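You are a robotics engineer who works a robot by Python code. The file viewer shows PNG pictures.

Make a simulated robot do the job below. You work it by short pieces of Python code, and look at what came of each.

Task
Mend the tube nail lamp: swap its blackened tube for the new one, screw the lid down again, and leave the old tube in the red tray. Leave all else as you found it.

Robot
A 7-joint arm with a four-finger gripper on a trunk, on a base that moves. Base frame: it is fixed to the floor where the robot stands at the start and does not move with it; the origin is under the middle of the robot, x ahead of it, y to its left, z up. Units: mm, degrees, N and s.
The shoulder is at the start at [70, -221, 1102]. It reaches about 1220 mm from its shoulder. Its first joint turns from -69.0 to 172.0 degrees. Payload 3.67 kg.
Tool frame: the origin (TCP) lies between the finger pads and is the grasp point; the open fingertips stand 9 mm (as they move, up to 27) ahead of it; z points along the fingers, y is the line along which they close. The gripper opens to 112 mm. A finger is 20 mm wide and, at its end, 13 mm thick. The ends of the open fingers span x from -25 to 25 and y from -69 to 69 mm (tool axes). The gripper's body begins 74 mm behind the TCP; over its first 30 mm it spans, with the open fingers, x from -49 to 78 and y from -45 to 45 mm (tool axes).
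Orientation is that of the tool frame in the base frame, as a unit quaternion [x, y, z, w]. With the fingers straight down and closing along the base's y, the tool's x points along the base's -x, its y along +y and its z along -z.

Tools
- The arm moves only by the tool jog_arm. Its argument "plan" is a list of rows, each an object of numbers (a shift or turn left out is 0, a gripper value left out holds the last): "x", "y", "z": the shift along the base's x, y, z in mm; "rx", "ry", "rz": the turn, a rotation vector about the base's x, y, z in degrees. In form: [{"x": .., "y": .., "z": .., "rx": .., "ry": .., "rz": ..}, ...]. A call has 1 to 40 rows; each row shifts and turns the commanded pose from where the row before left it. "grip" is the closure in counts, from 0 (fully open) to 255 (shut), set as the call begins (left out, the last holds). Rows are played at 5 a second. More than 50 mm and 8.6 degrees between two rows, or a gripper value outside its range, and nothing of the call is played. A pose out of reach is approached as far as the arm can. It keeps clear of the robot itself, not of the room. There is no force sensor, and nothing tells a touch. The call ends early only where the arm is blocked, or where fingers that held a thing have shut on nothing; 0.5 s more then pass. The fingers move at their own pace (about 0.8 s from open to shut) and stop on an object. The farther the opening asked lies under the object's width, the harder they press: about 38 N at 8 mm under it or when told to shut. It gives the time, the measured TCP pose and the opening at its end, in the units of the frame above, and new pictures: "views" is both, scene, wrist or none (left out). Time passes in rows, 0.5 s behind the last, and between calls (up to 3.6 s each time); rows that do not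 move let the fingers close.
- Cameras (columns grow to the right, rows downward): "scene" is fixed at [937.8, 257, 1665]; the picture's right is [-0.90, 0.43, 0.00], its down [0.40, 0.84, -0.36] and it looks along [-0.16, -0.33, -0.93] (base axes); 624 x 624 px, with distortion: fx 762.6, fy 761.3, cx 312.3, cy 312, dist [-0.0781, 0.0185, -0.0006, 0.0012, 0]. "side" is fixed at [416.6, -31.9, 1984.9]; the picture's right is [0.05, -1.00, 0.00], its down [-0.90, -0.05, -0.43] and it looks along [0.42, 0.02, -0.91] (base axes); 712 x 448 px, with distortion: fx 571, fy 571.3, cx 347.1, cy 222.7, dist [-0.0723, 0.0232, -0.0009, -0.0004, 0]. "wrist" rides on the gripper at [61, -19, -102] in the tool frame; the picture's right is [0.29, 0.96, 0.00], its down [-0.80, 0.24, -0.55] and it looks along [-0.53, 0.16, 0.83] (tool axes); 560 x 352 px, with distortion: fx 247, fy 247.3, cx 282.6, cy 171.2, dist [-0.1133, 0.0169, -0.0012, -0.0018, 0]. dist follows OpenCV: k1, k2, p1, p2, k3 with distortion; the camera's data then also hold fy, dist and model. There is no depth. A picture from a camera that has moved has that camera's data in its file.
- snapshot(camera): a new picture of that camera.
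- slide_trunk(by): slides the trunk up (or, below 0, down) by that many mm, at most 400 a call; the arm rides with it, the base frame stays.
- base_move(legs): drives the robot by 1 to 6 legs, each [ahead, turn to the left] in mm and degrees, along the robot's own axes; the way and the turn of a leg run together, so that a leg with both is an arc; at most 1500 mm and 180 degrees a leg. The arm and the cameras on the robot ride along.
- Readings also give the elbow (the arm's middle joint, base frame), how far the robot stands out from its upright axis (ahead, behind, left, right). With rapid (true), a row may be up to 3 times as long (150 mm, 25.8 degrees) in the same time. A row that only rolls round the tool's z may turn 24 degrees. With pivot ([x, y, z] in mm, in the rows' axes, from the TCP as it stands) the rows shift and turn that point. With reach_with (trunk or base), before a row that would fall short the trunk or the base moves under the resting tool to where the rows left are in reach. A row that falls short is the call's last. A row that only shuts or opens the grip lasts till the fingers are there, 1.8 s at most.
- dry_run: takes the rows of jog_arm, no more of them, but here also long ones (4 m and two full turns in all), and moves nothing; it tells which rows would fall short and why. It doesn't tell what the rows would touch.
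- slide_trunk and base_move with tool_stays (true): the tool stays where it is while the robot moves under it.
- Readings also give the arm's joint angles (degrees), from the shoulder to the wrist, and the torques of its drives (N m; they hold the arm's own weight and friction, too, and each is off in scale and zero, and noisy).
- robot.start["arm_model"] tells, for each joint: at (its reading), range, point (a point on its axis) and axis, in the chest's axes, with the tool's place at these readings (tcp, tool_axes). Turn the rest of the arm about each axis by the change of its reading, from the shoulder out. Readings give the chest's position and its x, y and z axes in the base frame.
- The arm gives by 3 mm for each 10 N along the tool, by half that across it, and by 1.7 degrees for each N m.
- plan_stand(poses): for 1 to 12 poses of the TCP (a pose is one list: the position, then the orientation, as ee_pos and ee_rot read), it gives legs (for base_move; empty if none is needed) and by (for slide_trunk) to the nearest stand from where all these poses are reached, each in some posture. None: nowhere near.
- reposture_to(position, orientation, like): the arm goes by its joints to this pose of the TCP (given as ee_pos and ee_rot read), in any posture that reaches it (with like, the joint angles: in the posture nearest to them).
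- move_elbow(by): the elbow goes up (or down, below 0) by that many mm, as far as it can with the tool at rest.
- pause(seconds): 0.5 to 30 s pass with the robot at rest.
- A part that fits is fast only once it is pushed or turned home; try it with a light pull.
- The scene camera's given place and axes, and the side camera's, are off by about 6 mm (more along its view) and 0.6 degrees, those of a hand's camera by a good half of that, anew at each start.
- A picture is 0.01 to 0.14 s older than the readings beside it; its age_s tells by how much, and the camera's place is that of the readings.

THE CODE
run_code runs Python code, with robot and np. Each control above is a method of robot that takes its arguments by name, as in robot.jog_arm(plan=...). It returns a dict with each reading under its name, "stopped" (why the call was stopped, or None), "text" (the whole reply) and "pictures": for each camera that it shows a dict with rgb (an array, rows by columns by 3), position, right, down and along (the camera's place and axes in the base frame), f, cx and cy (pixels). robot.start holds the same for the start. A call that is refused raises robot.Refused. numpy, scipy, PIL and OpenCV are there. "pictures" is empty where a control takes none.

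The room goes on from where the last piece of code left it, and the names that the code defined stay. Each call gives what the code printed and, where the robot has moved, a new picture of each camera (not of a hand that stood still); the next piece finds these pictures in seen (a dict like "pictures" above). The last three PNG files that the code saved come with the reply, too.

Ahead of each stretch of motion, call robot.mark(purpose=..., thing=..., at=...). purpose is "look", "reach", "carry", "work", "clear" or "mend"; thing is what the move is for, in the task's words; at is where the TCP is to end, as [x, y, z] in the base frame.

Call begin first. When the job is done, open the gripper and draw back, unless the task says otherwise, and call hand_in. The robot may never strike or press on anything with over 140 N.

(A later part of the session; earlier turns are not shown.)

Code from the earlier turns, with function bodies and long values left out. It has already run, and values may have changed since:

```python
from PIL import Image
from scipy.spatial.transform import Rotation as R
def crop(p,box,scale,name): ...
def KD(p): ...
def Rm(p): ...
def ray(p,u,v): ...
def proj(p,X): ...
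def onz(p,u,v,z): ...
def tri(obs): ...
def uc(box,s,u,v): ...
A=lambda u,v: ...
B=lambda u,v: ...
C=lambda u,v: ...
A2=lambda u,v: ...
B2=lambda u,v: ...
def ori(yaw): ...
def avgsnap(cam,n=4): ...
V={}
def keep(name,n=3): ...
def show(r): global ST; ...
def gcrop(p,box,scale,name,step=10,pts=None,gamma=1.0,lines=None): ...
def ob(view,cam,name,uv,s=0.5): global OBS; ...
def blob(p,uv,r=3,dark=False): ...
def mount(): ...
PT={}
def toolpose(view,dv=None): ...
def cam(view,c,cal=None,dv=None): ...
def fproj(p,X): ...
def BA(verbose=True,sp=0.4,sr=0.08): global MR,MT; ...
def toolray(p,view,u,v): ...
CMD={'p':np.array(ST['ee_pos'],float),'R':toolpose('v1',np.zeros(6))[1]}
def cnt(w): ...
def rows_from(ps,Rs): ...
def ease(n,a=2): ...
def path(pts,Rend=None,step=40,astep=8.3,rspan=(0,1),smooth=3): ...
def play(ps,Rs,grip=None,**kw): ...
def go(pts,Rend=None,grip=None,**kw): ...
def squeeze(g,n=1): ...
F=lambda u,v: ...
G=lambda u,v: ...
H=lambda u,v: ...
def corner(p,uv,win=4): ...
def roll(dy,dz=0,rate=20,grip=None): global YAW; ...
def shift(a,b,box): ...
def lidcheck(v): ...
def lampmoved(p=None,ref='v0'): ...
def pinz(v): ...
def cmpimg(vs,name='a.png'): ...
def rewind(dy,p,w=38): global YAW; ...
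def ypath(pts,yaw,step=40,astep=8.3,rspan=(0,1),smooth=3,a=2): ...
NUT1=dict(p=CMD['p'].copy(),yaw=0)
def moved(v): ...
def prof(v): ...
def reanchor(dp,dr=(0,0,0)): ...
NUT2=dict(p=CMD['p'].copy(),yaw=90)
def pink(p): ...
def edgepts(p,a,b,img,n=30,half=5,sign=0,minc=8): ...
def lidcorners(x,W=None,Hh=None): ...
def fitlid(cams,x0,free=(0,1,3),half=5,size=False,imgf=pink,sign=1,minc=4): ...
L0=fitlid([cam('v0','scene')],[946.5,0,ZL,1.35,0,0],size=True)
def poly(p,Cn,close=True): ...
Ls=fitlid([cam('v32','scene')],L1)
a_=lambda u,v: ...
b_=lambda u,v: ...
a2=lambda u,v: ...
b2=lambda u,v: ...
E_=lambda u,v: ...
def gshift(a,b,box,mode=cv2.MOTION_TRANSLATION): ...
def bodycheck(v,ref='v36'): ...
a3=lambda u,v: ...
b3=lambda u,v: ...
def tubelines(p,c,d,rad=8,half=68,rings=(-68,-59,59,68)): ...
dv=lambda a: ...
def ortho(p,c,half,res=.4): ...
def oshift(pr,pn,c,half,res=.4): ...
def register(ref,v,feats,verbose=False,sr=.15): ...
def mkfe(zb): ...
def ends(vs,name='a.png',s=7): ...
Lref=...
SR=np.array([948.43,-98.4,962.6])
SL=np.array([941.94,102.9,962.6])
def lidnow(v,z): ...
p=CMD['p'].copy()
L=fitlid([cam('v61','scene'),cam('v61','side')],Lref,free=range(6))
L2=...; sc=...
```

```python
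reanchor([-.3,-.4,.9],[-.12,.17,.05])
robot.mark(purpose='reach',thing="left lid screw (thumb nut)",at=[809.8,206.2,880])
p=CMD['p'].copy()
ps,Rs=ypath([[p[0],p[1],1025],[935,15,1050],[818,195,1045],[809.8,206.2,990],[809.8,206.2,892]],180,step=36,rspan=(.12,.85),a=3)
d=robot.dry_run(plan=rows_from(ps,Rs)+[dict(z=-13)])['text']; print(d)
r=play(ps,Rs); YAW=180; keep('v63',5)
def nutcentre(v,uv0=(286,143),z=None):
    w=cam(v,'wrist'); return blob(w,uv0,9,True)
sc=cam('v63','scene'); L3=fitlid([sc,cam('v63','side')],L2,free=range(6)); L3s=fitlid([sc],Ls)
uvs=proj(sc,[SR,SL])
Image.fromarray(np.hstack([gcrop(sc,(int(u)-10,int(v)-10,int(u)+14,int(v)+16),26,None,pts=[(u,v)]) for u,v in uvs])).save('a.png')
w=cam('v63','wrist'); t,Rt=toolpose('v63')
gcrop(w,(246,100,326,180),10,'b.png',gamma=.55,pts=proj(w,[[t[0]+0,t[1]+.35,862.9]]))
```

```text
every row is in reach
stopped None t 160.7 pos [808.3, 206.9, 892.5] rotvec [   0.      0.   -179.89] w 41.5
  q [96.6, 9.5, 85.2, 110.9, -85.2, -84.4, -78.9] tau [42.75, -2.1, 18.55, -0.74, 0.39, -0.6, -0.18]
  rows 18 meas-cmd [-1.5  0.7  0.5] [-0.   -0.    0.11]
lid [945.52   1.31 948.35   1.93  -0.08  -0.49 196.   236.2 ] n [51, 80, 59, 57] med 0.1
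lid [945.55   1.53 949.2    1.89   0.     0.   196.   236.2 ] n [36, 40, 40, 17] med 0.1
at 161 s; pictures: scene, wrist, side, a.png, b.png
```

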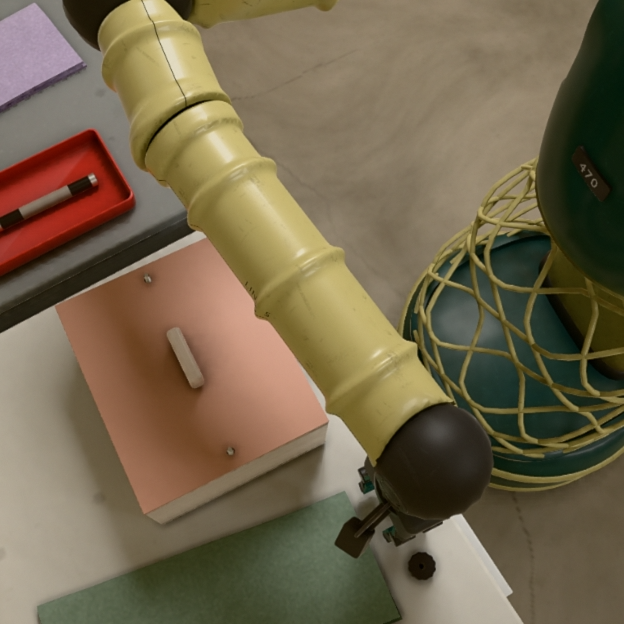

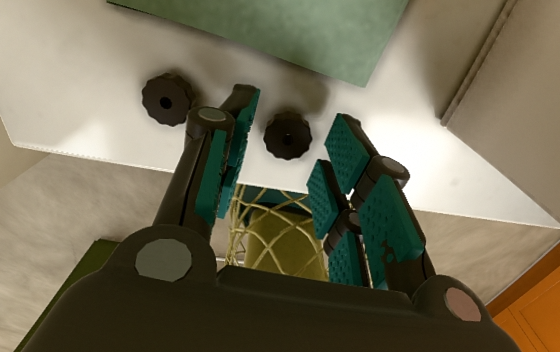

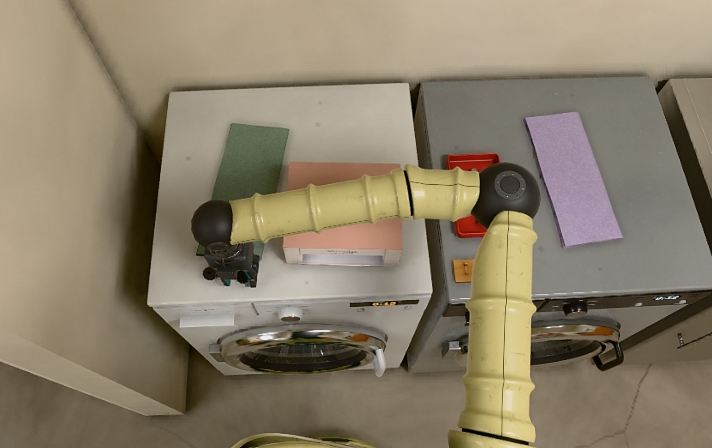

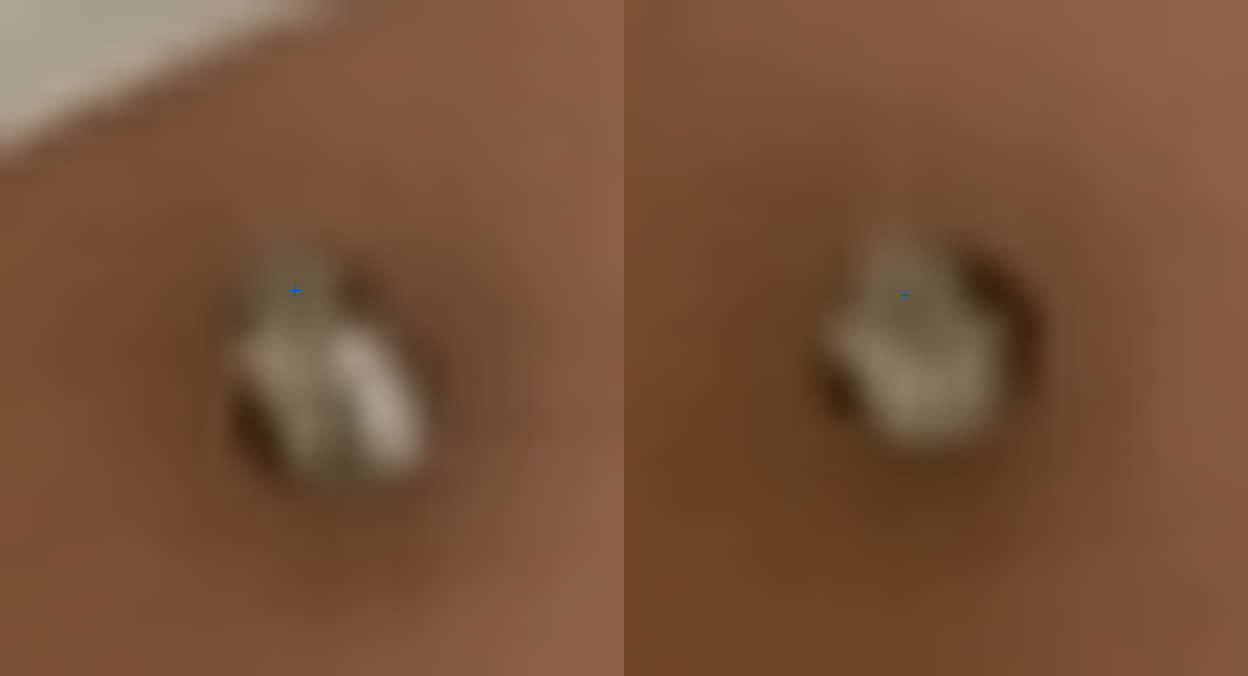

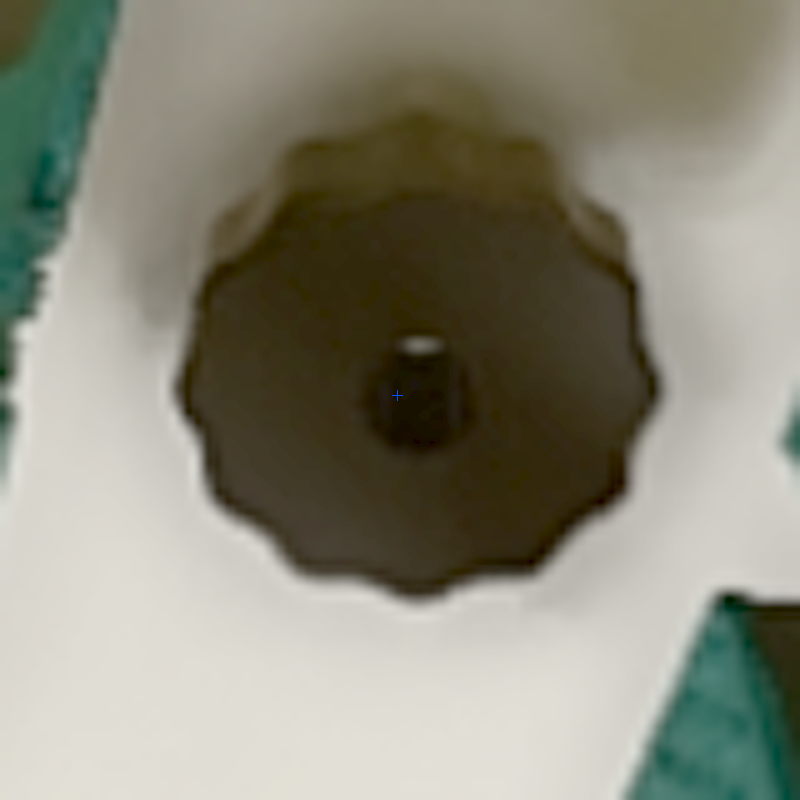

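```python
r=go([[809.5,205.6,880.0]],step=5)
r=squeeze(cnt(17)); keep('v64',3)
if 24<r['gripper_width']<27:
    robot.mark(purpose='carry',thing="left lid screw (thumb nut)",at=[941.9,102.9,984])
    tg=np.array([941.9,102.9,0])
    ps,Rs=ypath([[809.5,205.6,985],[818,198,1040],[930,112,1042],tg+[0,0,1025],tg+[0,0,1008]],235,step=36,rspan=(.12,.85),a=3)
    ps+= [tg+[0,0,1005],tg+[0,0,1003]]; Rs+=[Rs[-1]]*2
    r=play(ps,Rs); YAW=235; keep('v65',4)
cmpimg(['v27c','v64','v65'])
def lidrel(v,L):
    w=cam(v,'wrist'); x=fitlid([w],L,free=(0,1,2,3),half=7); t,Rt=toolpose(v); return x,t,Rt
def studtool(v,L,loc):
    x,t,Rt=lidrel(v,L); X=x[:3]+R.from_euler('z',x[3],degrees=True).apply(loc); Xt=Rt.inv().apply(X-t); print('   ',v,'stud in tool',Xt); return Xt,Rt
for v in('v24','v25','v26_1a','v26_1','v26_2','v27a','v27c'): studtool(v,[946.6,0,949.2,1.2,0,0],[0,100.9,13.4])
locL=R.from_euler('z',-L3s[3],degrees=True).apply(SL-L3s[:3]); locR=R.from_euler('z',-L3s[3],degrees=True).apply(SR-L3s[:3])
loc0L=R.from_euler('z',-L0[3],degrees=True).apply(PT['kL']-L0[:3]); loc0R=R.from_euler('z',-L0[3],degrees=True).apply(PT['kR']-L0[:3]); print(locL,loc0L,locR,loc0R)
studtool('v65',L3s,np.array([0,100.9,13.4])+locL-loc0L)
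```

```text
stopped None t 161.8 pos [808.3, 206.4, 879.8] rotvec [   0.      0.11 -179.89] w 41.5
  q [96.2, 9.4, 84.1, 111.0, -86.1, -83.5, -78.8] tau [42.36, -0.51, 17.06, -0.6, 0.35, -0.37, -0.26]
  rows 4 meas-cmd [-1.2  0.8 -0.2] [-0.   -0.11  0.11]
stopped None t 162.4 pos [808.4, 206.9, 879.6] rotvec [   0.      0.11 -179.89] w 25.2
  q [96.2, 9.4, 84.1, 110.9, -86.1, -83.4, -78.8] tau [43.67, -2.91, 18.07, -0.9, 0.33, -0.42, -0.27]
  rows 1 meas-cmd [-1.1  1.3 -0.4] [-0.   -0.11  0.11]
stopped None t 165.5 pos [940.9, 103.2, 1002.5] rotvec [   0.15   -0.21 -124.72] w 25.2
  q [97.9, 20.5, 94.3, 102.3, -81.3, -95.4, -152.4] tau [46.25, -2.68, 17.33, -1.6, 0.34, -0.44, -0.3]
  rows 14 meas-cmd [-1.   0.3 -0.5] [-0.26 -0.    0.28]
lid [945.88   0.14 949.59   1.13   0.     0.   196.   236.2 ] n [0, 15, 33, 15] med 0.17
    v24 stud in tool [ 0.46 -0.69 17.81]
lid [946.75   0.26 949.17   1.74   0.     0.   196.   236.2 ] n [0, 25, 33, 10] med 0.1
    v25 stud in tool [ 0.49 -0.9  18.94]
lid [945.79   0.49 949.17   1.38   0.     0.   196.   236.2 ] n [0, 25, 32, 10] med 0.1
    v26_1a stud in tool [ 0.5  -0.79 19.24]
lid [946.7    0.93 950.2    1.68   0.     0.   196.   236.2 ] n [0, 25, 32, 11] med 0.11
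    v26_1 stud in tool [ 0.56 -0.77 20.3 ]
lid [946.82   1.5  948.93   1.55   0.     0.   196.   236.2 ] n [0, 24, 32, 11] med 0.1
    v26_2 stud in tool [ 0.51 -0.54 22.38]
lid [945.65   2.98 949.8    1.57   0.     0.   196.   236.2 ] n [0, 25, 32, 10] med 0.11
    v27a stud in tool [ 0.75 -0.39 22.  ]
lid [946.8    1.27 948.58   1.74   0.     0.   196.   236.2 ] n [0, 25, 32, 10] med 0.11
    v27c stud in tool [ 0.65 -0.32 23.02]
[ -0.26 101.43  13.4 ] [ -0.37 100.77  13.4 ] [ -0.42 -99.98  13.4 ] [  -0.03 -101.03   13.4 ]
lid [944.86   2.79 948.91   2.2    0.     0.   196.   236.2 ] n [1, 34, 30, 14] med 0.1
    v65 stud in tool [ 1.04 -0.53 40.18]
at 166 s; pictures: scene, wrist, side, a.png
```

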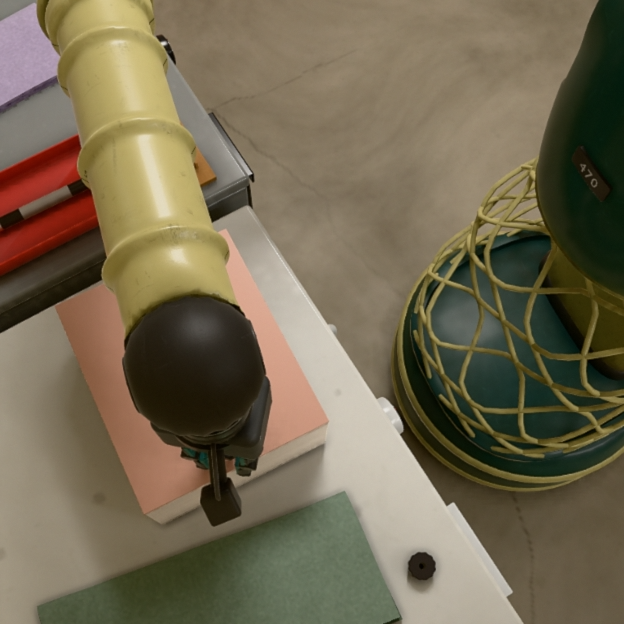

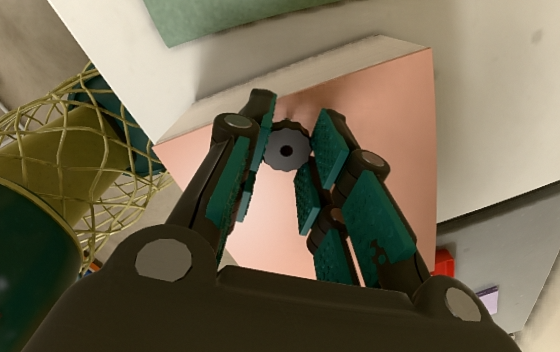

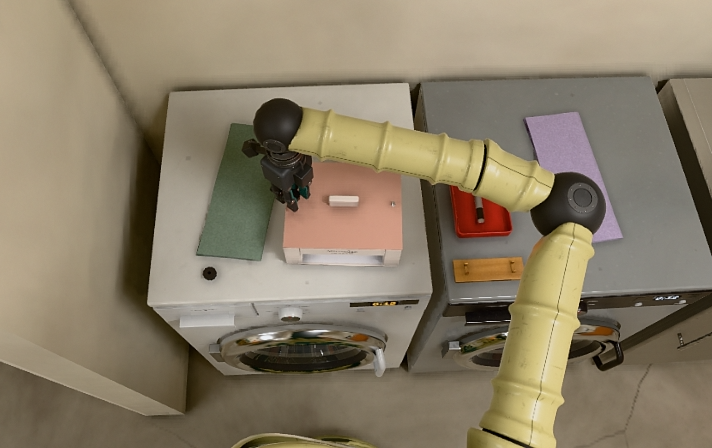

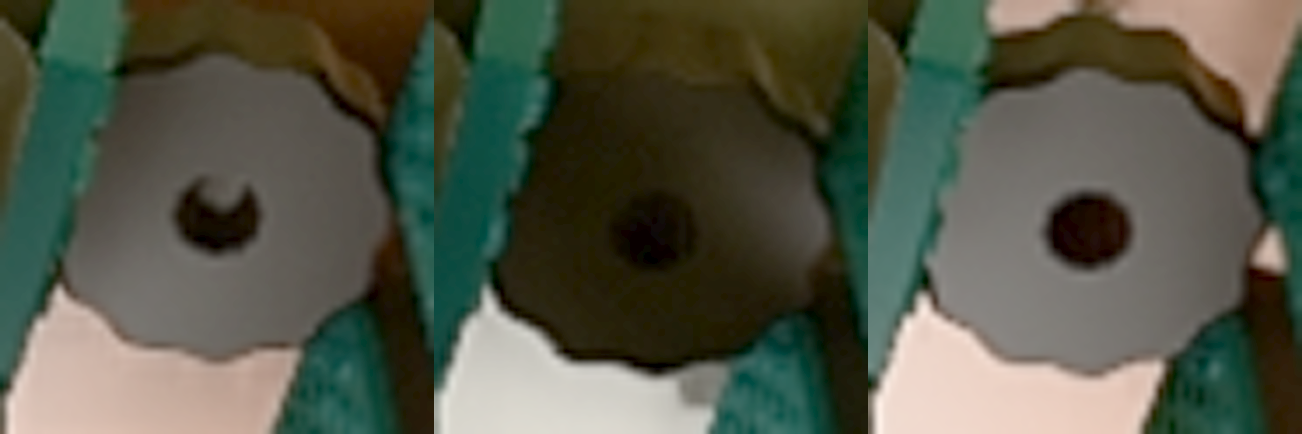

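```python
LOCL=np.array([0,100.9,13.4])+locL-loc0L; AIM=np.array([.55,-.62])
def align(v,loc,aim):
    Xt,Rt=studtool(v,L3s,loc); e=Rt.apply(np.r_[Xt[:2]-aim,0]); print('   need',e[:2],'z',Xt[2]); return np.r_[e[:2],0],Xt[2]
e,z=align('v65',LOCL,AIM)
r=go([CMD['p']+e*.5+[0,0,-(z-31.8)]],step=2.5); keep('v66',3); e,z=align('v66',LOCL,AIM)
```

```text
lid [944.86   2.79 948.91   2.2    0.     0.   196.   236.2 ] n [1, 34, 30, 14] med 0.1
    v65 stud in tool [ 1.04 -0.53 40.18]
   need [0.36 0.35] z 40.184975953288166
stopped None t 166.8 pos [942.0, 104.9, 994.0] rotvec [   0.05   -0.15 -124.72] w 25.2
  q [97.6, 20.4, 93.7, 102.3, -81.7, -94.7, -152.4] tau [45.75, -2.18, 17.86, -1.56, 0.22, -0.48, -0.27]
  rows 5 meas-cmd [-0.08  1.82 -0.62] [-0.15  0.05  0.28]
lid [945.53   3.47 948.52   2.14   0.     0.   196.   236.2 ] n [0, 33, 30, 10] med 0.11
    v66 stud in tool [-0.06 -0.17 32.08]
   need [ 0.02 -0.76] z 32.07580698118726
at 167 s; pictures: scene, wrist, side
```

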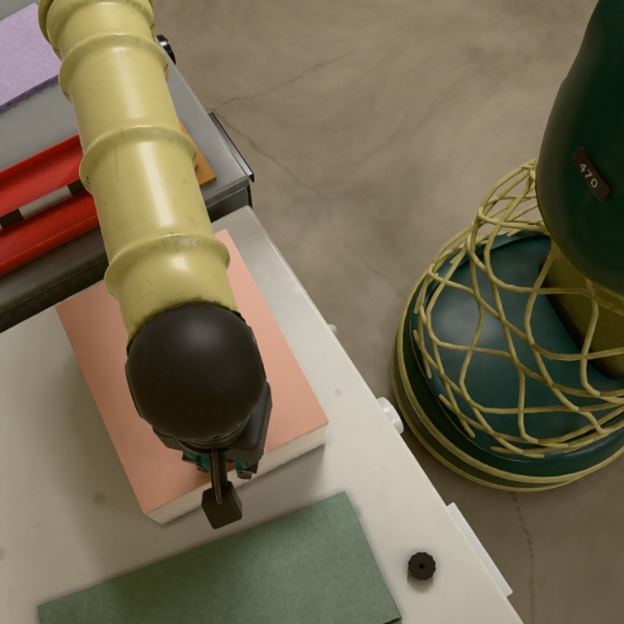

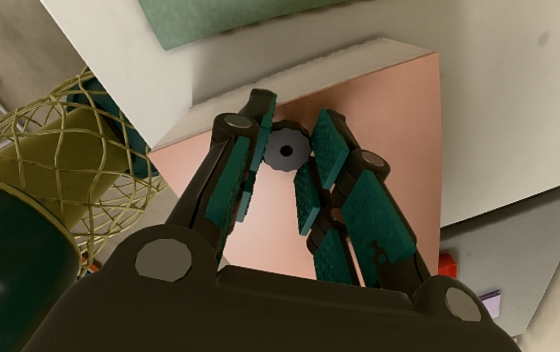

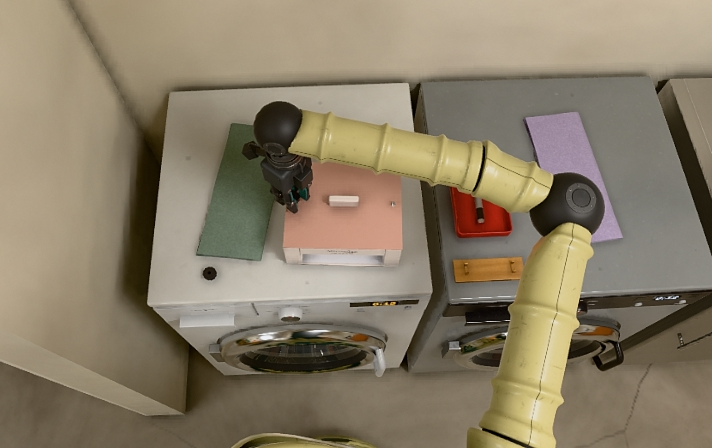

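```python
p=CMD['p'].copy(); c=e*.55
r=play([p+c+[0,0,-.6],p+c+[0,0,-1.8],p+c+[0,0,-3],p+c+[0,0,-4.3],p+c+[0,0,-5.6]],[CMD['R']]*5); keep('v67',3); e,z=align('v67',LOCL,AIM)
if z<28:
    r=go([CMD['p']+e*.3+[0,0,-(z-20.9)-1.5]],step=2); keep('v68',3); e,z=align('v68',LOCL,AIM); prof('v68')
    cmpimg(['v66','v67','v68'])
```

```text
stopped None t 168.3 pos [942.9, 103.9, 987.3] rotvec [  -0.05   -0.1  -124.82] w 25.2
  q [97.0, 20.4, 93.8, 102.4, -82.3, -94.8, -152.4] tau [46.45, -2.97, 16.63, -1.24, 0.46, -0.32, -0.23]
  rows 5 meas-cmd [ 0.81  1.24 -1.72] [-0.05  0.1   0.18]
lid [945.96   2.32 948.66   2.11   0.     0.   196.   236.2 ] n [0, 32, 31, 8] med 0.11
    v67 stud in tool [-0.38 -0.47 25.24]
   need [-0.41 -0.85] z 25.23659501149314
stopped None t 169.2 pos [941.7, 103.5, 983.4] rotvec [   0.1    -0.05 -124.82] w 25.2
  q [96.9, 20.5, 93.5, 102.7, -82.5, -94.4, -152.2] tau [45.78, -3.26, 16.36, -2.39, 0.43, -0.5, -0.33]
  rows 4 meas-cmd [-0.27  1.1   0.22] [-0.1  -0.05  0.18]
lid [945.07   2.54 948.58   2.06   0.     0.   196.   236.2 ] n [0, 32, 31, 7] med 0.1
    v68 stud in tool [ 0.32 -0.49 21.42]
   need [-0.02 -0.27] z 21.41826611367645
v68 [66 66 67 67 67 75 90 98 95 48  4  1  2  2  2 15 55 80]
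at 169 s; pictures: scene, wrist, side, a.png
```

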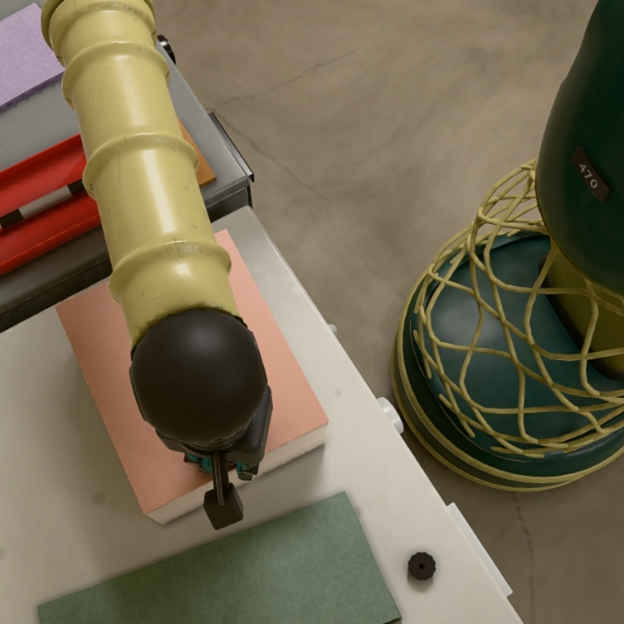

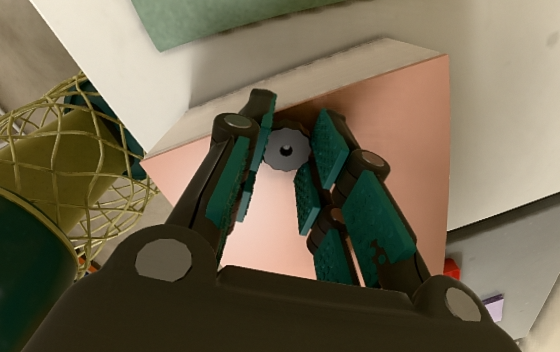

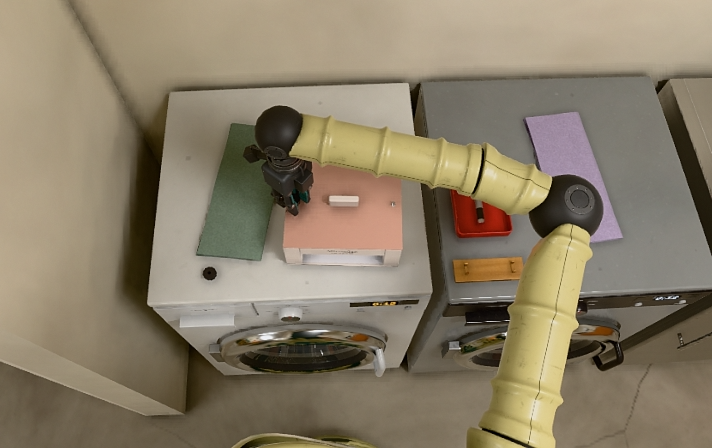

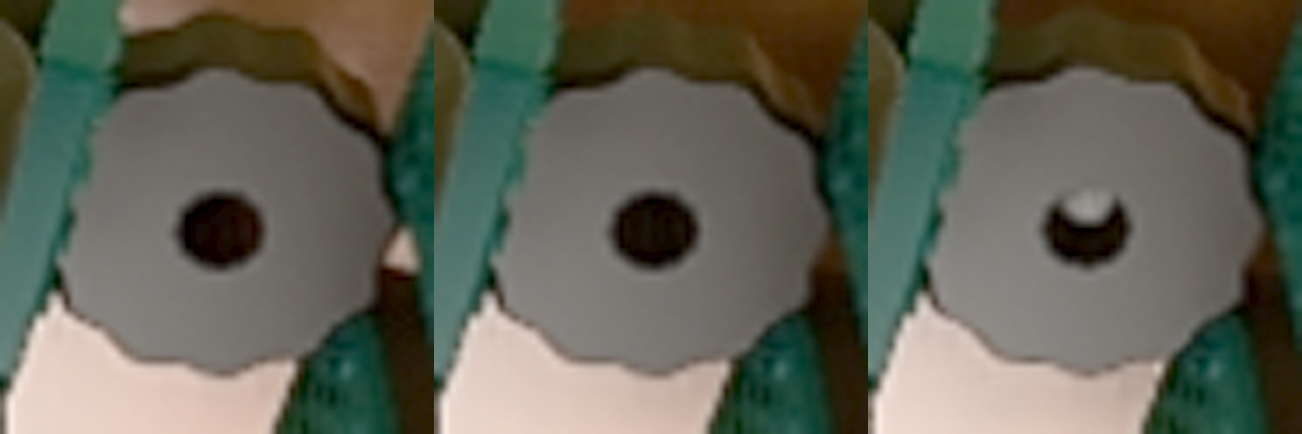

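```python
robot.mark(purpose='work',thing="left lid screw (thumb nut)",at=[941.9,102.9,980])
print(robot.dry_run(plan=[dict(rz=-20)]*19)['text'])
ZL0=CMD['p'][2]
r=roll(-360,-1.3,rate=16); keep('v69',3); e,z=align('v69',LOCL,AIM); prof('v69'); lidcheck('v69')
cmpimg(['v68','v69','v27a'])
```

```text
would fall short: row 19 (row 19: the arm would meet the robot's body; short by 0.0 mm and 3.0 degrees; another posture of the arm reaches the last pose; with reach_with the robot looks for a place from which the rows are in reach)
stopped None t 175.2 pos [942.0, 103.1, 982.2] rotvec [  -0.35    0.31 -124.82] w 25.2
  q [143.6, -2.8, 35.3, 102.8, -24.1, -47.4, 172.9] tau [35.0, 6.37, 1.27, -11.27, -0.63, -0.85, -0.31]
  rows 25 meas-cmd [0.03 0.7  0.32] [0.46 0.11 0.18]
lid [945.26   2.4  948.45   1.97   0.     0.   196.   236.2 ] n [0, 32, 31, 7] med 0.1
    v69 stud in tool [ 0.39 -0.42 20.36]
   need [ 0.07 -0.24] z 20.355616698048227
v69 [ 44  45  45  42  69 125 153 154 156 149  79  10   1   2   2  10  38  58]
FR (array([  4.73, -11.61], dtype=float32), 0.585); FL (array([ 2.41, -0.92], dtype=float32), 0.999); BR (array([1.77, 4.59], dtype=float32), 0.951); BL (array([3.6 , 1.39], dtype=float32), 0.992);
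at 175 s; pictures: scene, wrist, side, a.png
```

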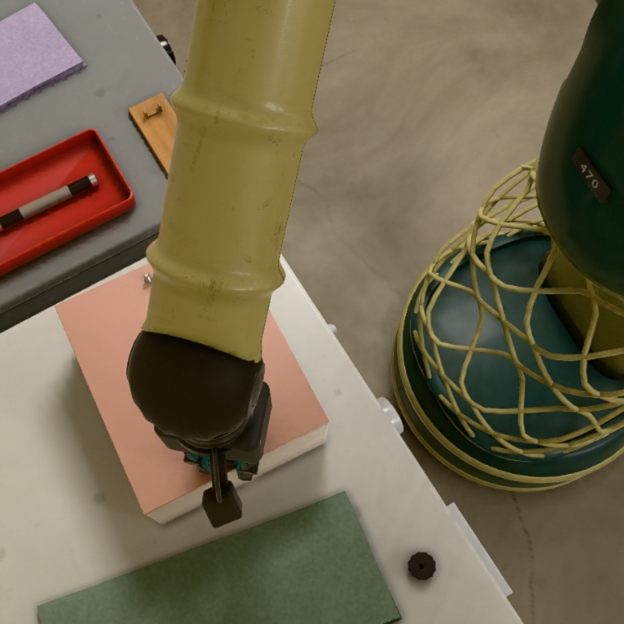

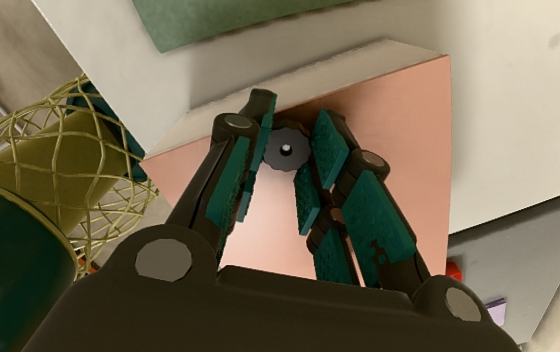

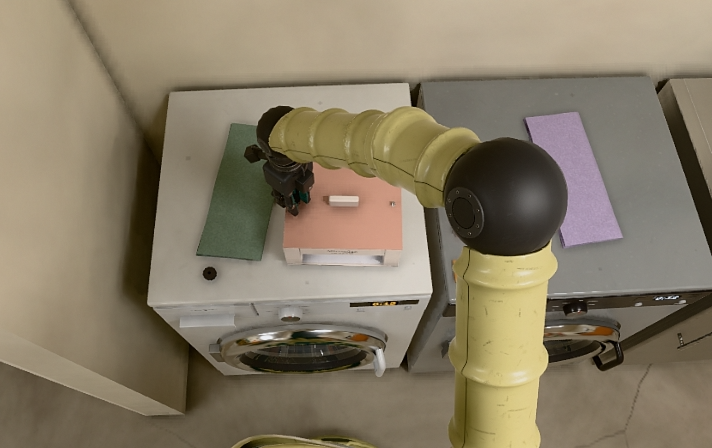

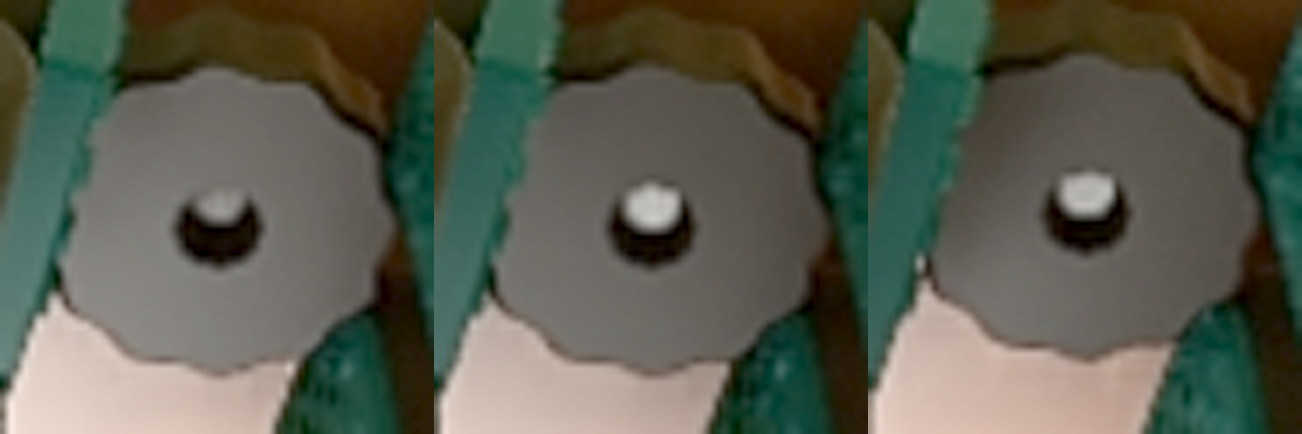

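```python
TOT=360; k=0
def stroke(back,fwd,loc,aim,tag):
    global TOT
    rewind(back,CMD['p']+[0,0,1.0]); keep(tag+'a',2); e,z=align(tag+'a',loc,aim)
    want=17.4+(1440-TOT)/360; dz=np.clip(want-z,-1.5,1.5)*.7; e=np.clip(e,-1.5,1.5)*.4
    r=play([CMD['p']+e+[0,0,dz]]*2,[CMD['R']]*2,grip=cnt(17))
    if r['gripper_width']>27: r=squeeze(cnt(17))
    if not 23<r['gripper_width']<28: return False
    r=roll(-fwd,-fwd/360-1.0,rate=19); TOT+=fwd; keep(tag,2); e,z=align(tag,loc,aim); print('TOT',TOT,'yaw',YAW)
    return np.abs(e).max()<2
ok=stroke(330,300,LOCL,AIM,'v70') and stroke(300,300,LOCL,AIM,'v71') and stroke(300,300,LOCL,AIM,'v72')
print(ok); cmpimg([v for v in('v70','v71','v72') if v in V])
```

```text
stopped None t 179.1 pos [940.2, 102.7, 981.5] rotvec [   0.03    0.11 -154.71] w 38.0
  q [109.4, 19.8, 78.4, 102.9, -73.1, -81.6, -125.1] tau [45.81, -2.39, 16.92, -4.26, 0.41, -0.37, -0.21]
  rows 16 meas-cmd [-1.77  0.3  -1.38] [ 0.02 -0.11  0.29]
lid [944.4    2.36 949.55   2.18   0.     0.   196.   236.2 ] n [17, 31, 19, 19] med 0.19
    v70a stud in tool [ 0.91 -0.86 18.55]
   need [0.23 0.37] z 18.54690090706949
stopped None t 179.6 pos [941.5, 102.9, 982.4] rotvec [  -0.11    0.03 -154.71] w 25.5
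  q [109.5, 19.7, 78.4, 102.7, -72.9, -81.6, -125.2] tau [46.48, -2.06, 17.86, -4.58, 0.44, -0.79, -0.34]
  rows 2 meas-cmd [-0.56  0.35 -1.53] [0.11 0.02 0.29]
stopped None t 183.6 pos [941.6, 103.3, 982.6] rotvec [  0.07   0.25 -94.94] w 25.2
  q [142.8, -1.8, 36.6, 102.8, -27.0, -48.2, 145.4] tau [37.21, 6.89, 5.57, -12.89, 0.46, -0.25, -0.27]
  rows 18 meas-cmd [-0.46  0.75  0.5 ] [ 0.24 -0.09  0.06]
lid [944.5    2.52 949.71   1.72   0.     0.   196.   236.2 ] n [0, 15, 32, 19] med 0.19
    v70 stud in tool [ 0.68 -0.14 19.49]
   need [0.49 0.08] z 19.489160188831043
TOT 660 yaw -95
stopped None t 187.5 pos [941.9, 103.1, 982.5] rotvec [   0.11   -0.02 -154.82] w 37.1
  q [109.1, 19.7, 78.9, 102.6, -73.2, -82.2, -125.1] tau [45.0, -2.1, 16.41, -5.35, 0.49, -0.49, -0.24]
  rows 15 meas-cmd [-0.16  0.55 -0.6 ] [-0.11 -0.02  0.18]
lid [945.14   1.85 949.52   2.05   0.     0.   196.   236.2 ] n [18, 31, 20, 19] med 0.2
    v71a stud in tool [-0.13 -0.37 19.58]
   need [-0.51 -0.51] z 19.576901734882227
stopped None t 188.7 pos [941.9, 102.9, 982.4] rotvec [   0.25    0.06 -154.82] w 25.2
  q [109.2, 19.6, 78.8, 102.6, -73.2, -82.2, -124.9] tau [47.08, -2.68, 18.44, -5.72, -0.03, -0.6, -0.26]
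  rows 2 meas-cmd [ 0.04  0.55 -0.69] [-0.2  -0.16  0.18]
stopped None t 192.6 pos [942.0, 102.9, 982.4] rotvec [  0.07   0.25 -95.03] w 25.2
  q [142.0, -1.0, 37.5, 102.8, -28.7, -48.5, 146.7] tau [36.03, 6.79, 4.55, -12.01, -0.37, -0.43, -0.06]
  rows 18 meas-cmd [0.14 0.55 1.15] [ 0.24 -0.09 -0.03]
lid [945.15   2.09 950.05   1.81   0.     0.   196.   236.2 ] n [0, 15, 32, 19] med 0.15
    v71 stud in tool [ 0.54 -0.04 18.96]
   need [ 0.58 -0.06] z 18.95501895814533
TOT 960 yaw -95
stopped None t 196.2 pos [942.8, 102.7, 983.2] rotvec [   0.06   -0.25 -154.57] w 37.2
  q [108.8, 19.9, 79.4, 102.6, -73.4, -82.6, -125.2] tau [46.39, -1.54, 16.93, -4.27, 0.48, -0.52, -0.19]
  rows 15 meas-cmd [0.94 0.35 0.95] [-0.16  0.2   0.43]
lid [947.32   2.1  949.76   2.82   0.     0.   196.   236.2 ] n [18, 31, 20, 21] med 0.19
    v72a stud in tool [ 0.07 -0.9  20.04]
   need [-0.55  0.05] z 20.038075850078506
stopped None t 197.2 pos [942.1, 103.1, 982.3] rotvec [  -0.03   -0.11 -154.57] w 25.3
  q [108.8, 19.8, 79.3, 102.6, -73.4, -82.4, -125.1] tau [43.84, -4.46, 17.36, -2.74, 0.91, -0.39, -0.26]
  rows 2 meas-cmd [0.47 0.73 0.96] [-0.02  0.11  0.43]
stopped None t 201.2 pos [942.6, 102.9, 982.3] rotvec [  0.16   0.17 -94.78] w 25.3
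  q [141.4, 0.0, 38.6, 102.8, -30.6, -49.3, 148.0] tau [34.13, 6.29, 5.63, -10.52, 0.19, -0.27, -0.16]
  rows 18 meas-cmd [0.97 0.53 2.79] [ 0.15 -0.17  0.22]
lid [945.62   2.1  949.35   1.79   0.     0.   196.   236.2 ] n [0, 14, 32, 19] med 0.2
    v72 stud in tool [ 0.65 -0.13 19.54]
   need [0.5  0.06] z 19.544944310081572
TOT 1260 yaw -95
True
at 201 s; pictures: scene, wrist, side, a.png
```

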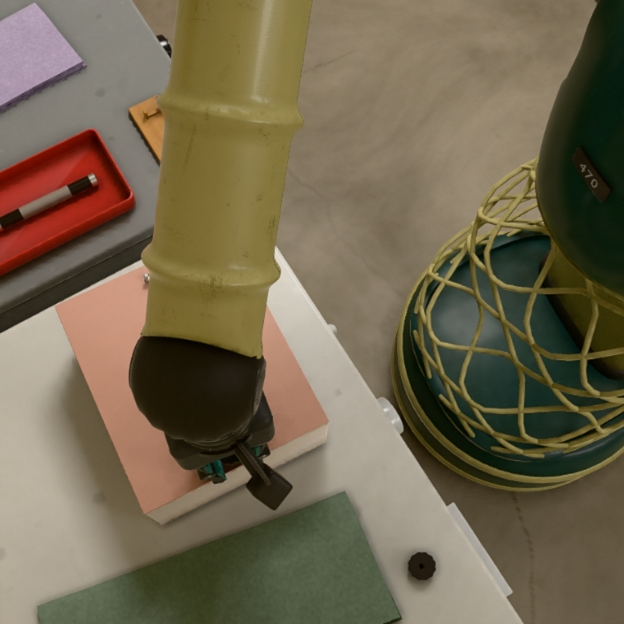

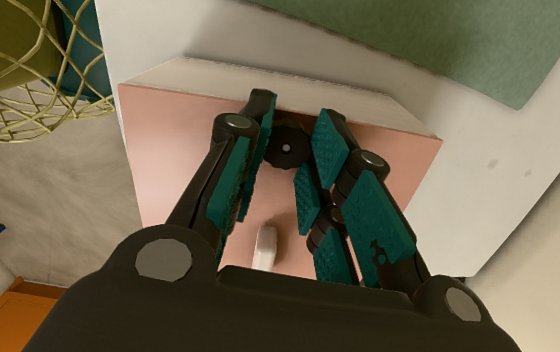

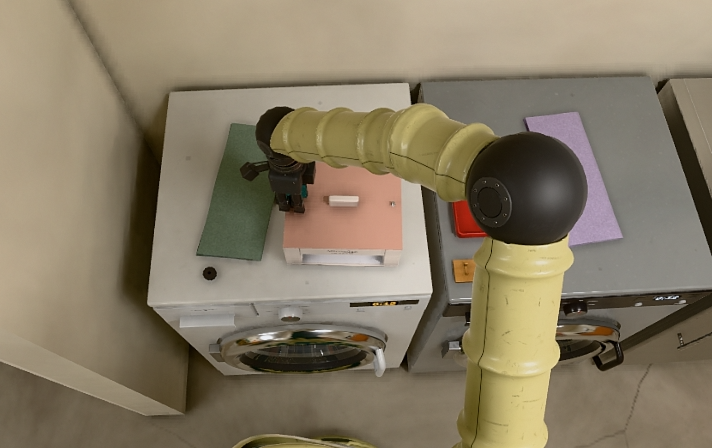

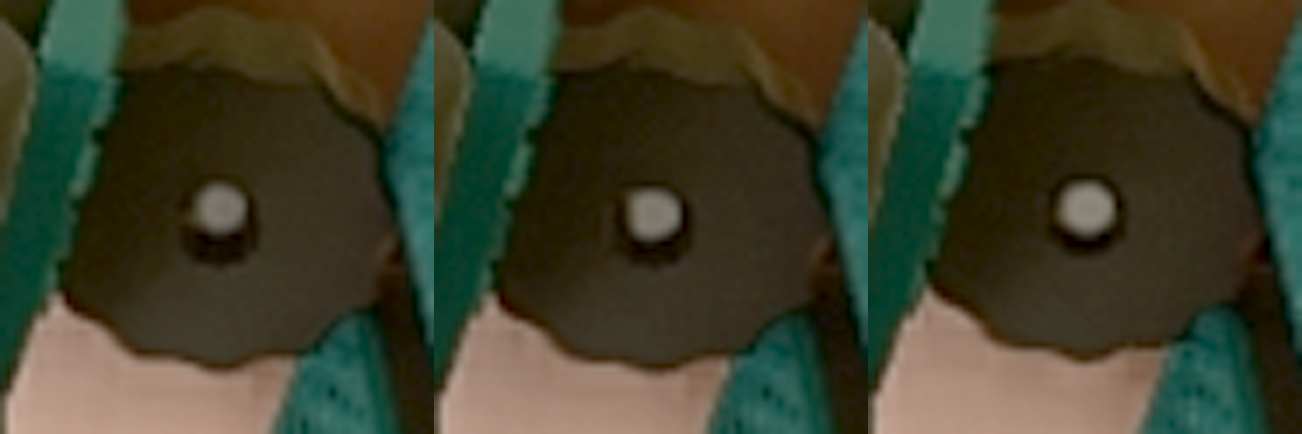

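```python
rewind(270,CMD['p']+[0,0,0.0]); keep('v73a',2); e,z=align('v73a',LOCL,AIM)
dz=np.clip(17.9-z,-2,1.5)*.8
r=play([CMD['p']+np.clip(e,-1,1)*.3+[0,0,dz]]*2,[CMD['R']]*2,grip=cnt(17))
if r['gripper_width']>27: r=squeeze(cnt(17))
def lobe(v):
    g=V[v]['wrist']['rgb']; return g
def lampyaw(v): return fitlid([cam(v,'scene'),cam(v,'side')],np.r_[L3[:4],0,0],free=range(4),half=6)
if 23<r['gripper_width']<28:
    keep('v73b',2)
    r=roll(-160,-3.0,rate=18); TOT+=160; keep('v73',3); Y0=lampyaw('v73')[3]
    seq=['v73']
    for i in range(8):
        r=play([CMD['p']]*2,[ori(YAW-4),ori(YAW-8)]); YAW-=8; TOT+=8; v=f'v74_{i}'; keep(v,2); seq.append(v); dy=lampyaw(v)[3]-Y0
        tq=r['joint torques'][6]+.25; print('TOT',TOT,'torque',round(tq,2),'lamp turned',round(dy,2))
        if tq>.45 or abs(dy)>.5: break
    cmpimg(seq[-4:])
```

```text
stopped None t 204.8 pos [943.1, 102.8, 979.5] rotvec [ -0.11  -0.12 175.41] w 38.0
  q [110.8, 19.5, 76.6, 102.6, -71.9, -80.1, -95.9] tau [44.39, -0.84, 17.73, -4.51, 0.45, -0.39, -0.14]
  rows 14 meas-cmd [ 1.47  0.43 -0.01] [0.12 0.11 0.41]
lid [946.18   2.18 949.47   1.98   0.     0.   196.   236.2 ] n [12, 1, 32, 22] med 0.1
    v73a stud in tool [-0.33 -0.82 16.63]
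   need [-0.86  0.28] z 16.627854847098945
stopped None t 205.6 pos [942.1, 101.8, 980.1] rotvec [ -0.11  -0.23 175.41] w 25.7
  q [110.9, 19.5, 76.7, 102.7, -71.7, -80.0, -95.8] tau [46.48, -1.76, 18.19, -6.75, 0.11, -0.85, -0.17]
  rows 2 meas-cmd [ 0.72 -0.65 -0.43] [0.12 0.22 0.41]
stopped None t 208.5 pos [941.7, 101.7, 979.7] rotvec [ 0.08 -0.24 15.06] w 25.5
  q [126.3, 13.3, 58.1, 102.9, -57.1, -64.2, 57.0] tau [41.77, -1.03, 11.47, -8.98, 0.04, -0.87, -0.13]
  rows 11 meas-cmd [ 0.32 -0.75  2.17] [ 0.14 -0.21  0.06]
lid [945.62   1.25 948.24   1.96   0.     0.   196.   236.2 ] n [56, 73, 52, 70] med 0.11
stopped None t 209.2 pos [941.7, 101.7, 979.7] rotvec [-0.02 -0.34  6.88] w 25.5
  q [127.5, 12.5, 56.5, 102.9, -55.6, -62.9, 64.2] tau [38.59, -0.73, 9.65, -8.82, 0.16, -0.78, -0.36]
  rows 2 meas-cmd [ 0.32 -0.75  2.17] [ 0.02 -0.34 -0.12]
lid [945.6    1.21 948.18   1.95   0.     0.   196.   236.2 ] n [56, 73, 55, 67] med 0.1
TOT 1428 torque -0.11 lamp turned -0.01
stopped None t 209.8 pos [941.7, 101.8, 979.6] rotvec [ 0.   -0.23 -0.69] w 25.5
  q [128.3, 11.9, 55.6, 102.9, -54.7, -62.2, 71.1] tau [40.1, -1.13, 11.41, -7.84, 0.49, -0.46, -0.39]
  rows 2 meas-cmd [ 0.32 -0.65  2.07] [-0.   -0.23  0.31]
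lid [945.62   1.19 948.21   1.94   0.     0.   196.   236.2 ] n [56, 73, 54, 65] med 0.11
TOT 1436 torque -0.14 lamp turned -0.02
stopped None t 210.6 pos [941.7, 101.8, 979.6] rotvec [-0.11 -0.12 -8.95] w 25.5
  q [129.6, 11.0, 53.9, 102.9, -52.9, -60.9, 78.3] tau [40.44, 0.31, 12.43, -7.6, 0.71, -0.45, -0.1]
  rows 2 meas-cmd [ 0.32 -0.65  2.07] [-0.12 -0.11  0.05]
lid [945.61   1.23 948.29   1.94   0.     0.   196.   236.2 ] n [57, 72, 48, 64] med 0.1
TOT 1444 torque 0.15 lamp turned -0.02
stopped None t 211.2 pos [941.6, 101.9, 979.6] rotvec [ -0.06  -0.36 -16.44] w 25.5
  q [130.4, 10.4, 53.0, 102.9, -51.9, -60.0, 85.2] tau [37.83, 0.18, 12.15, -6.11, 1.08, -0.6, -0.16]
  rows 2 meas-cmd [ 0.22 -0.55  2.07] [-0.16 -0.32  0.56]
lid [945.6    1.27 948.4    1.95   0.     0.   196.   236.2 ] n [57, 72, 45, 65] med 0.1
TOT 1452 torque 0.09 lamp turned -0.01
stopped None t 211.8 pos [941.7, 101.9, 979.6] rotvec [  0.16  -0.2  -24.37] w 25.5
  q [131.7, 9.4, 51.3, 102.9, -49.9, -58.7, 91.8] tau [38.75, 0.02, 11.41, -8.11, 1.43, -0.89, -0.12]
  rows 2 meas-cmd [ 0.32 -0.55  2.07] [ 0.06 -0.25  0.63]
lid [945.61   1.24 948.3    1.92   0.     0.   196.   236.2 ] n [57, 72, 49, 64] med 0.1
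TOT 1460 torque 0.13 lamp turned -0.04
stopped None t 212.6 pos [941.7, 101.9, 979.6] rotvec [  0.17  -0.19 -32.27] w 25.5
  q [132.5, 8.9, 50.3, 103.0, -48.7, -57.8, 98.8] tau [39.43, 1.47, 8.39, -8.57, 0.25, -1.39, 0.13]
  rows 2 meas-cmd [ 0.32 -0.55  2.07] [ 0.04 -0.25  0.73]
lid [945.59   1.24 948.24   1.93   0.     0.   196.   236.2 ] n [58, 72, 58, 62] med 0.1
TOT 1468 torque 0.38 lamp turned -0.03
stopped None t 213.2 pos [941.7, 101.9, 979.6] rotvec [  0.12  -0.32 -39.77] w 25.5
  q [133.7, 7.8, 48.7, 102.9, -46.7, -56.6, 105.0] tau [37.58, 4.03, 9.15, -8.9, 0.72, -0.29, 0.14]
  rows 2 meas-cmd [ 0.32 -0.55  2.07] [-0.12 -0.32  1.23]
lid [945.6    1.28 948.16   1.91   0.     0.   196.   236.2 ] n [58, 72, 58, 64] med 0.1
TOT 1476 torque 0.39 lamp turned -0.05
stopped None t 213.9 pos [941.7, 101.9, 979.6] rotvec [  0.09  -0.21 -47.65] w 25.5
  q [134.6, 7.1, 47.6, 103.0, -45.3, -55.6, 111.9] tau [38.26, 2.11, 8.48, -7.85, 1.25, -1.46, 0.32]
  rows 2 meas-cmd [ 0.32 -0.55  2.07] [-0.1  -0.21  1.35]
lid [945.59   1.24 948.14   1.9    0.     0.   196.   236.2 ] n [58, 70, 46, 65] med 0.2
TOT 1484 torque 0.57 lamp turned -0.06
at 214 s; pictures: scene, wrist, side, a.png
```

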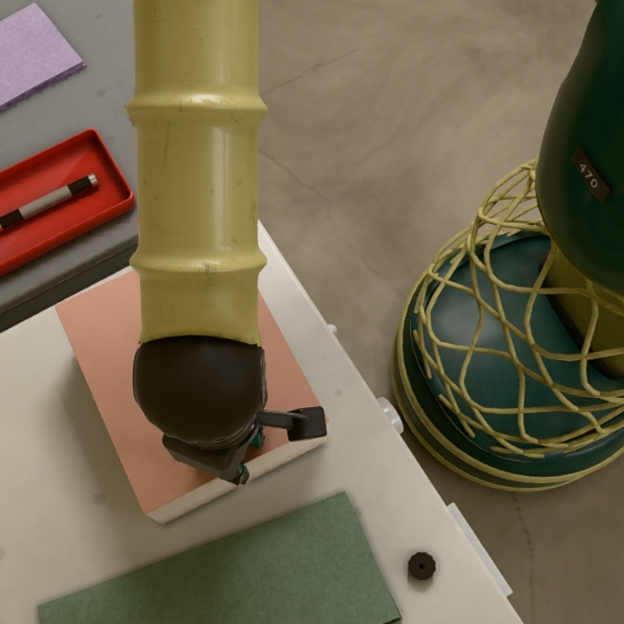

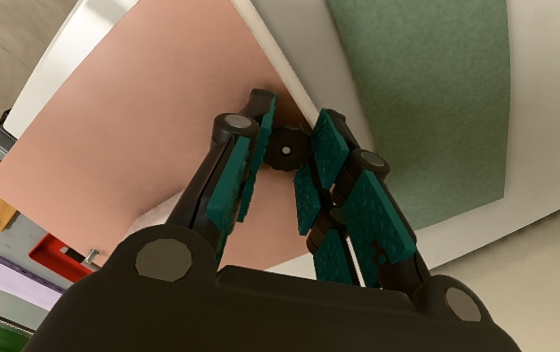

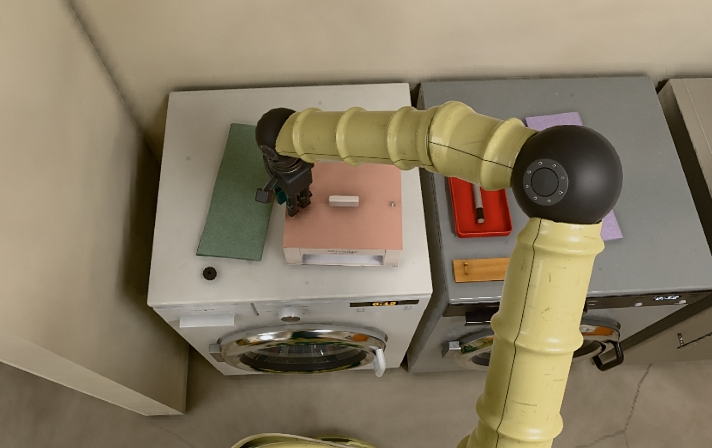

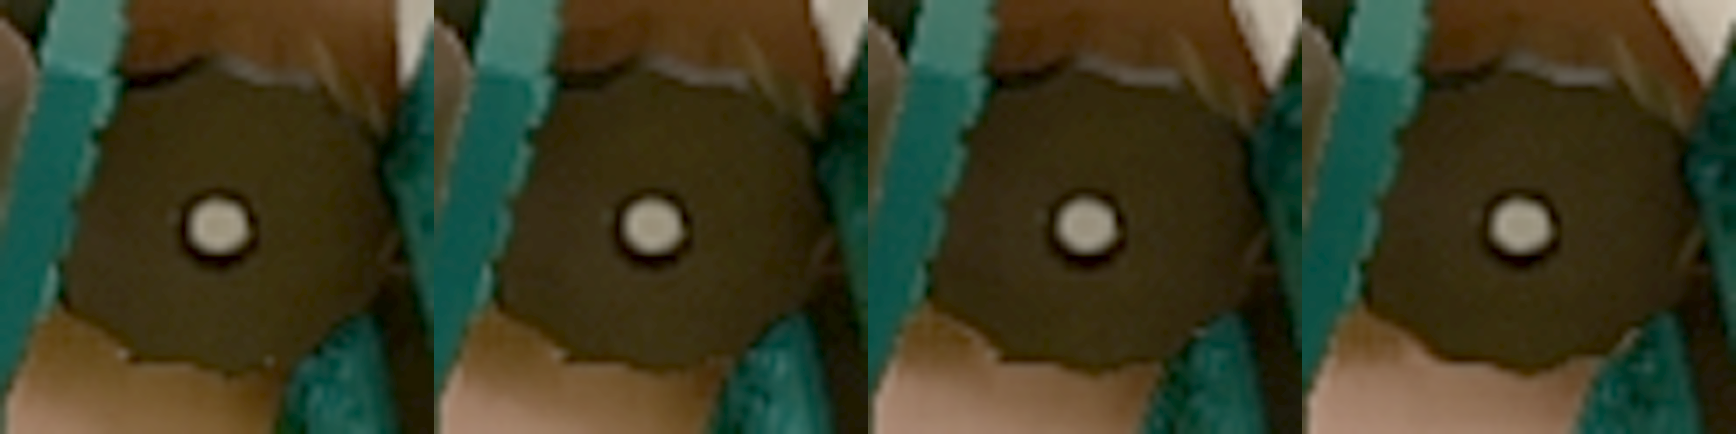

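```python
robot.mark(purpose='clear',thing="left lid screw (thumb nut)",at=[941.7,102,980])
r=squeeze(cnt(41)); keep('v75',3)
robot.mark(purpose='reach',thing="right lid screw (thumb nut)",at=[812.3,276.2,880])
p=CMD['p'].copy()
ps,Rs=ypath([[p[0],p[1],1015],[932,112,1040],[822,265,1035],[812.3,276.2,985],[812.3,276.2,892]],0,step=36,rspan=(.12,.85),a=3)
d=robot.dry_run(plan=rows_from(ps,Rs)+[dict(z=-13)])['text']; print(d)
r=play(ps,Rs); YAW=0; keep('v76',5)
sc=cam('v76','scene'); L3s_old=L3s.copy(); L3s=fitlid([sc],Ls); print(L3s_old)
uvs=proj(sc,[SR,SL])
Image.fromarray(np.hstack([gcrop(sc,(int(u)-16,int(v)-16,int(u)+18,int(v)+18),19,None,pts=[(u,v)]) for u,v in uvs])).save('a.png')
w=cam('v76','wrist'); t,Rt=toolpose('v76')
gcrop(w,(246,100,326,180),10,'b.png',gamma=.55,pts=proj(w,[[t[0]+0,t[1]-.35,862.9]]))
cmpimg(['v23','v75'],'c.png')
```

```text
stopped None t 214.6 pos [941.4, 102.0, 978.0] rotvec [  0.16   0.2  -48.77] w 41.1
  q [134.5, 7.1, 47.5, 102.9, -44.7, -55.6, 112.5] tau [40.28, 1.66, 10.22, -11.45, 0.53, -0.66, -0.14]
  rows 1 meas-cmd [ 0.02 -0.45  0.47] [0.26 0.01 0.23]
every row is in reach
stopped None t 217.8 pos [811.0, 277.1, 889.8] rotvec [ 0.11 -0.    0.11] w 41.1
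  q [126.1, -8.0, 58.8, 103.2, -54.8, -52.5, 88.4] tau [38.16, 9.81, 11.84, -8.79, 0.38, -0.42, -0.3]
  rows 14 meas-cmd [-1.3  0.9 -2.2] [0.11 0.   0.11]
lid [945.65   1.3  949.2    1.9    0.     0.   196.   236.2 ] n [40, 40, 37, 40] med 0.1
[945.55   1.53 949.2    1.89   0.     0.  ]
at 218 s; pictures: scene, wrist, side, a.png, b.png, c.png
```

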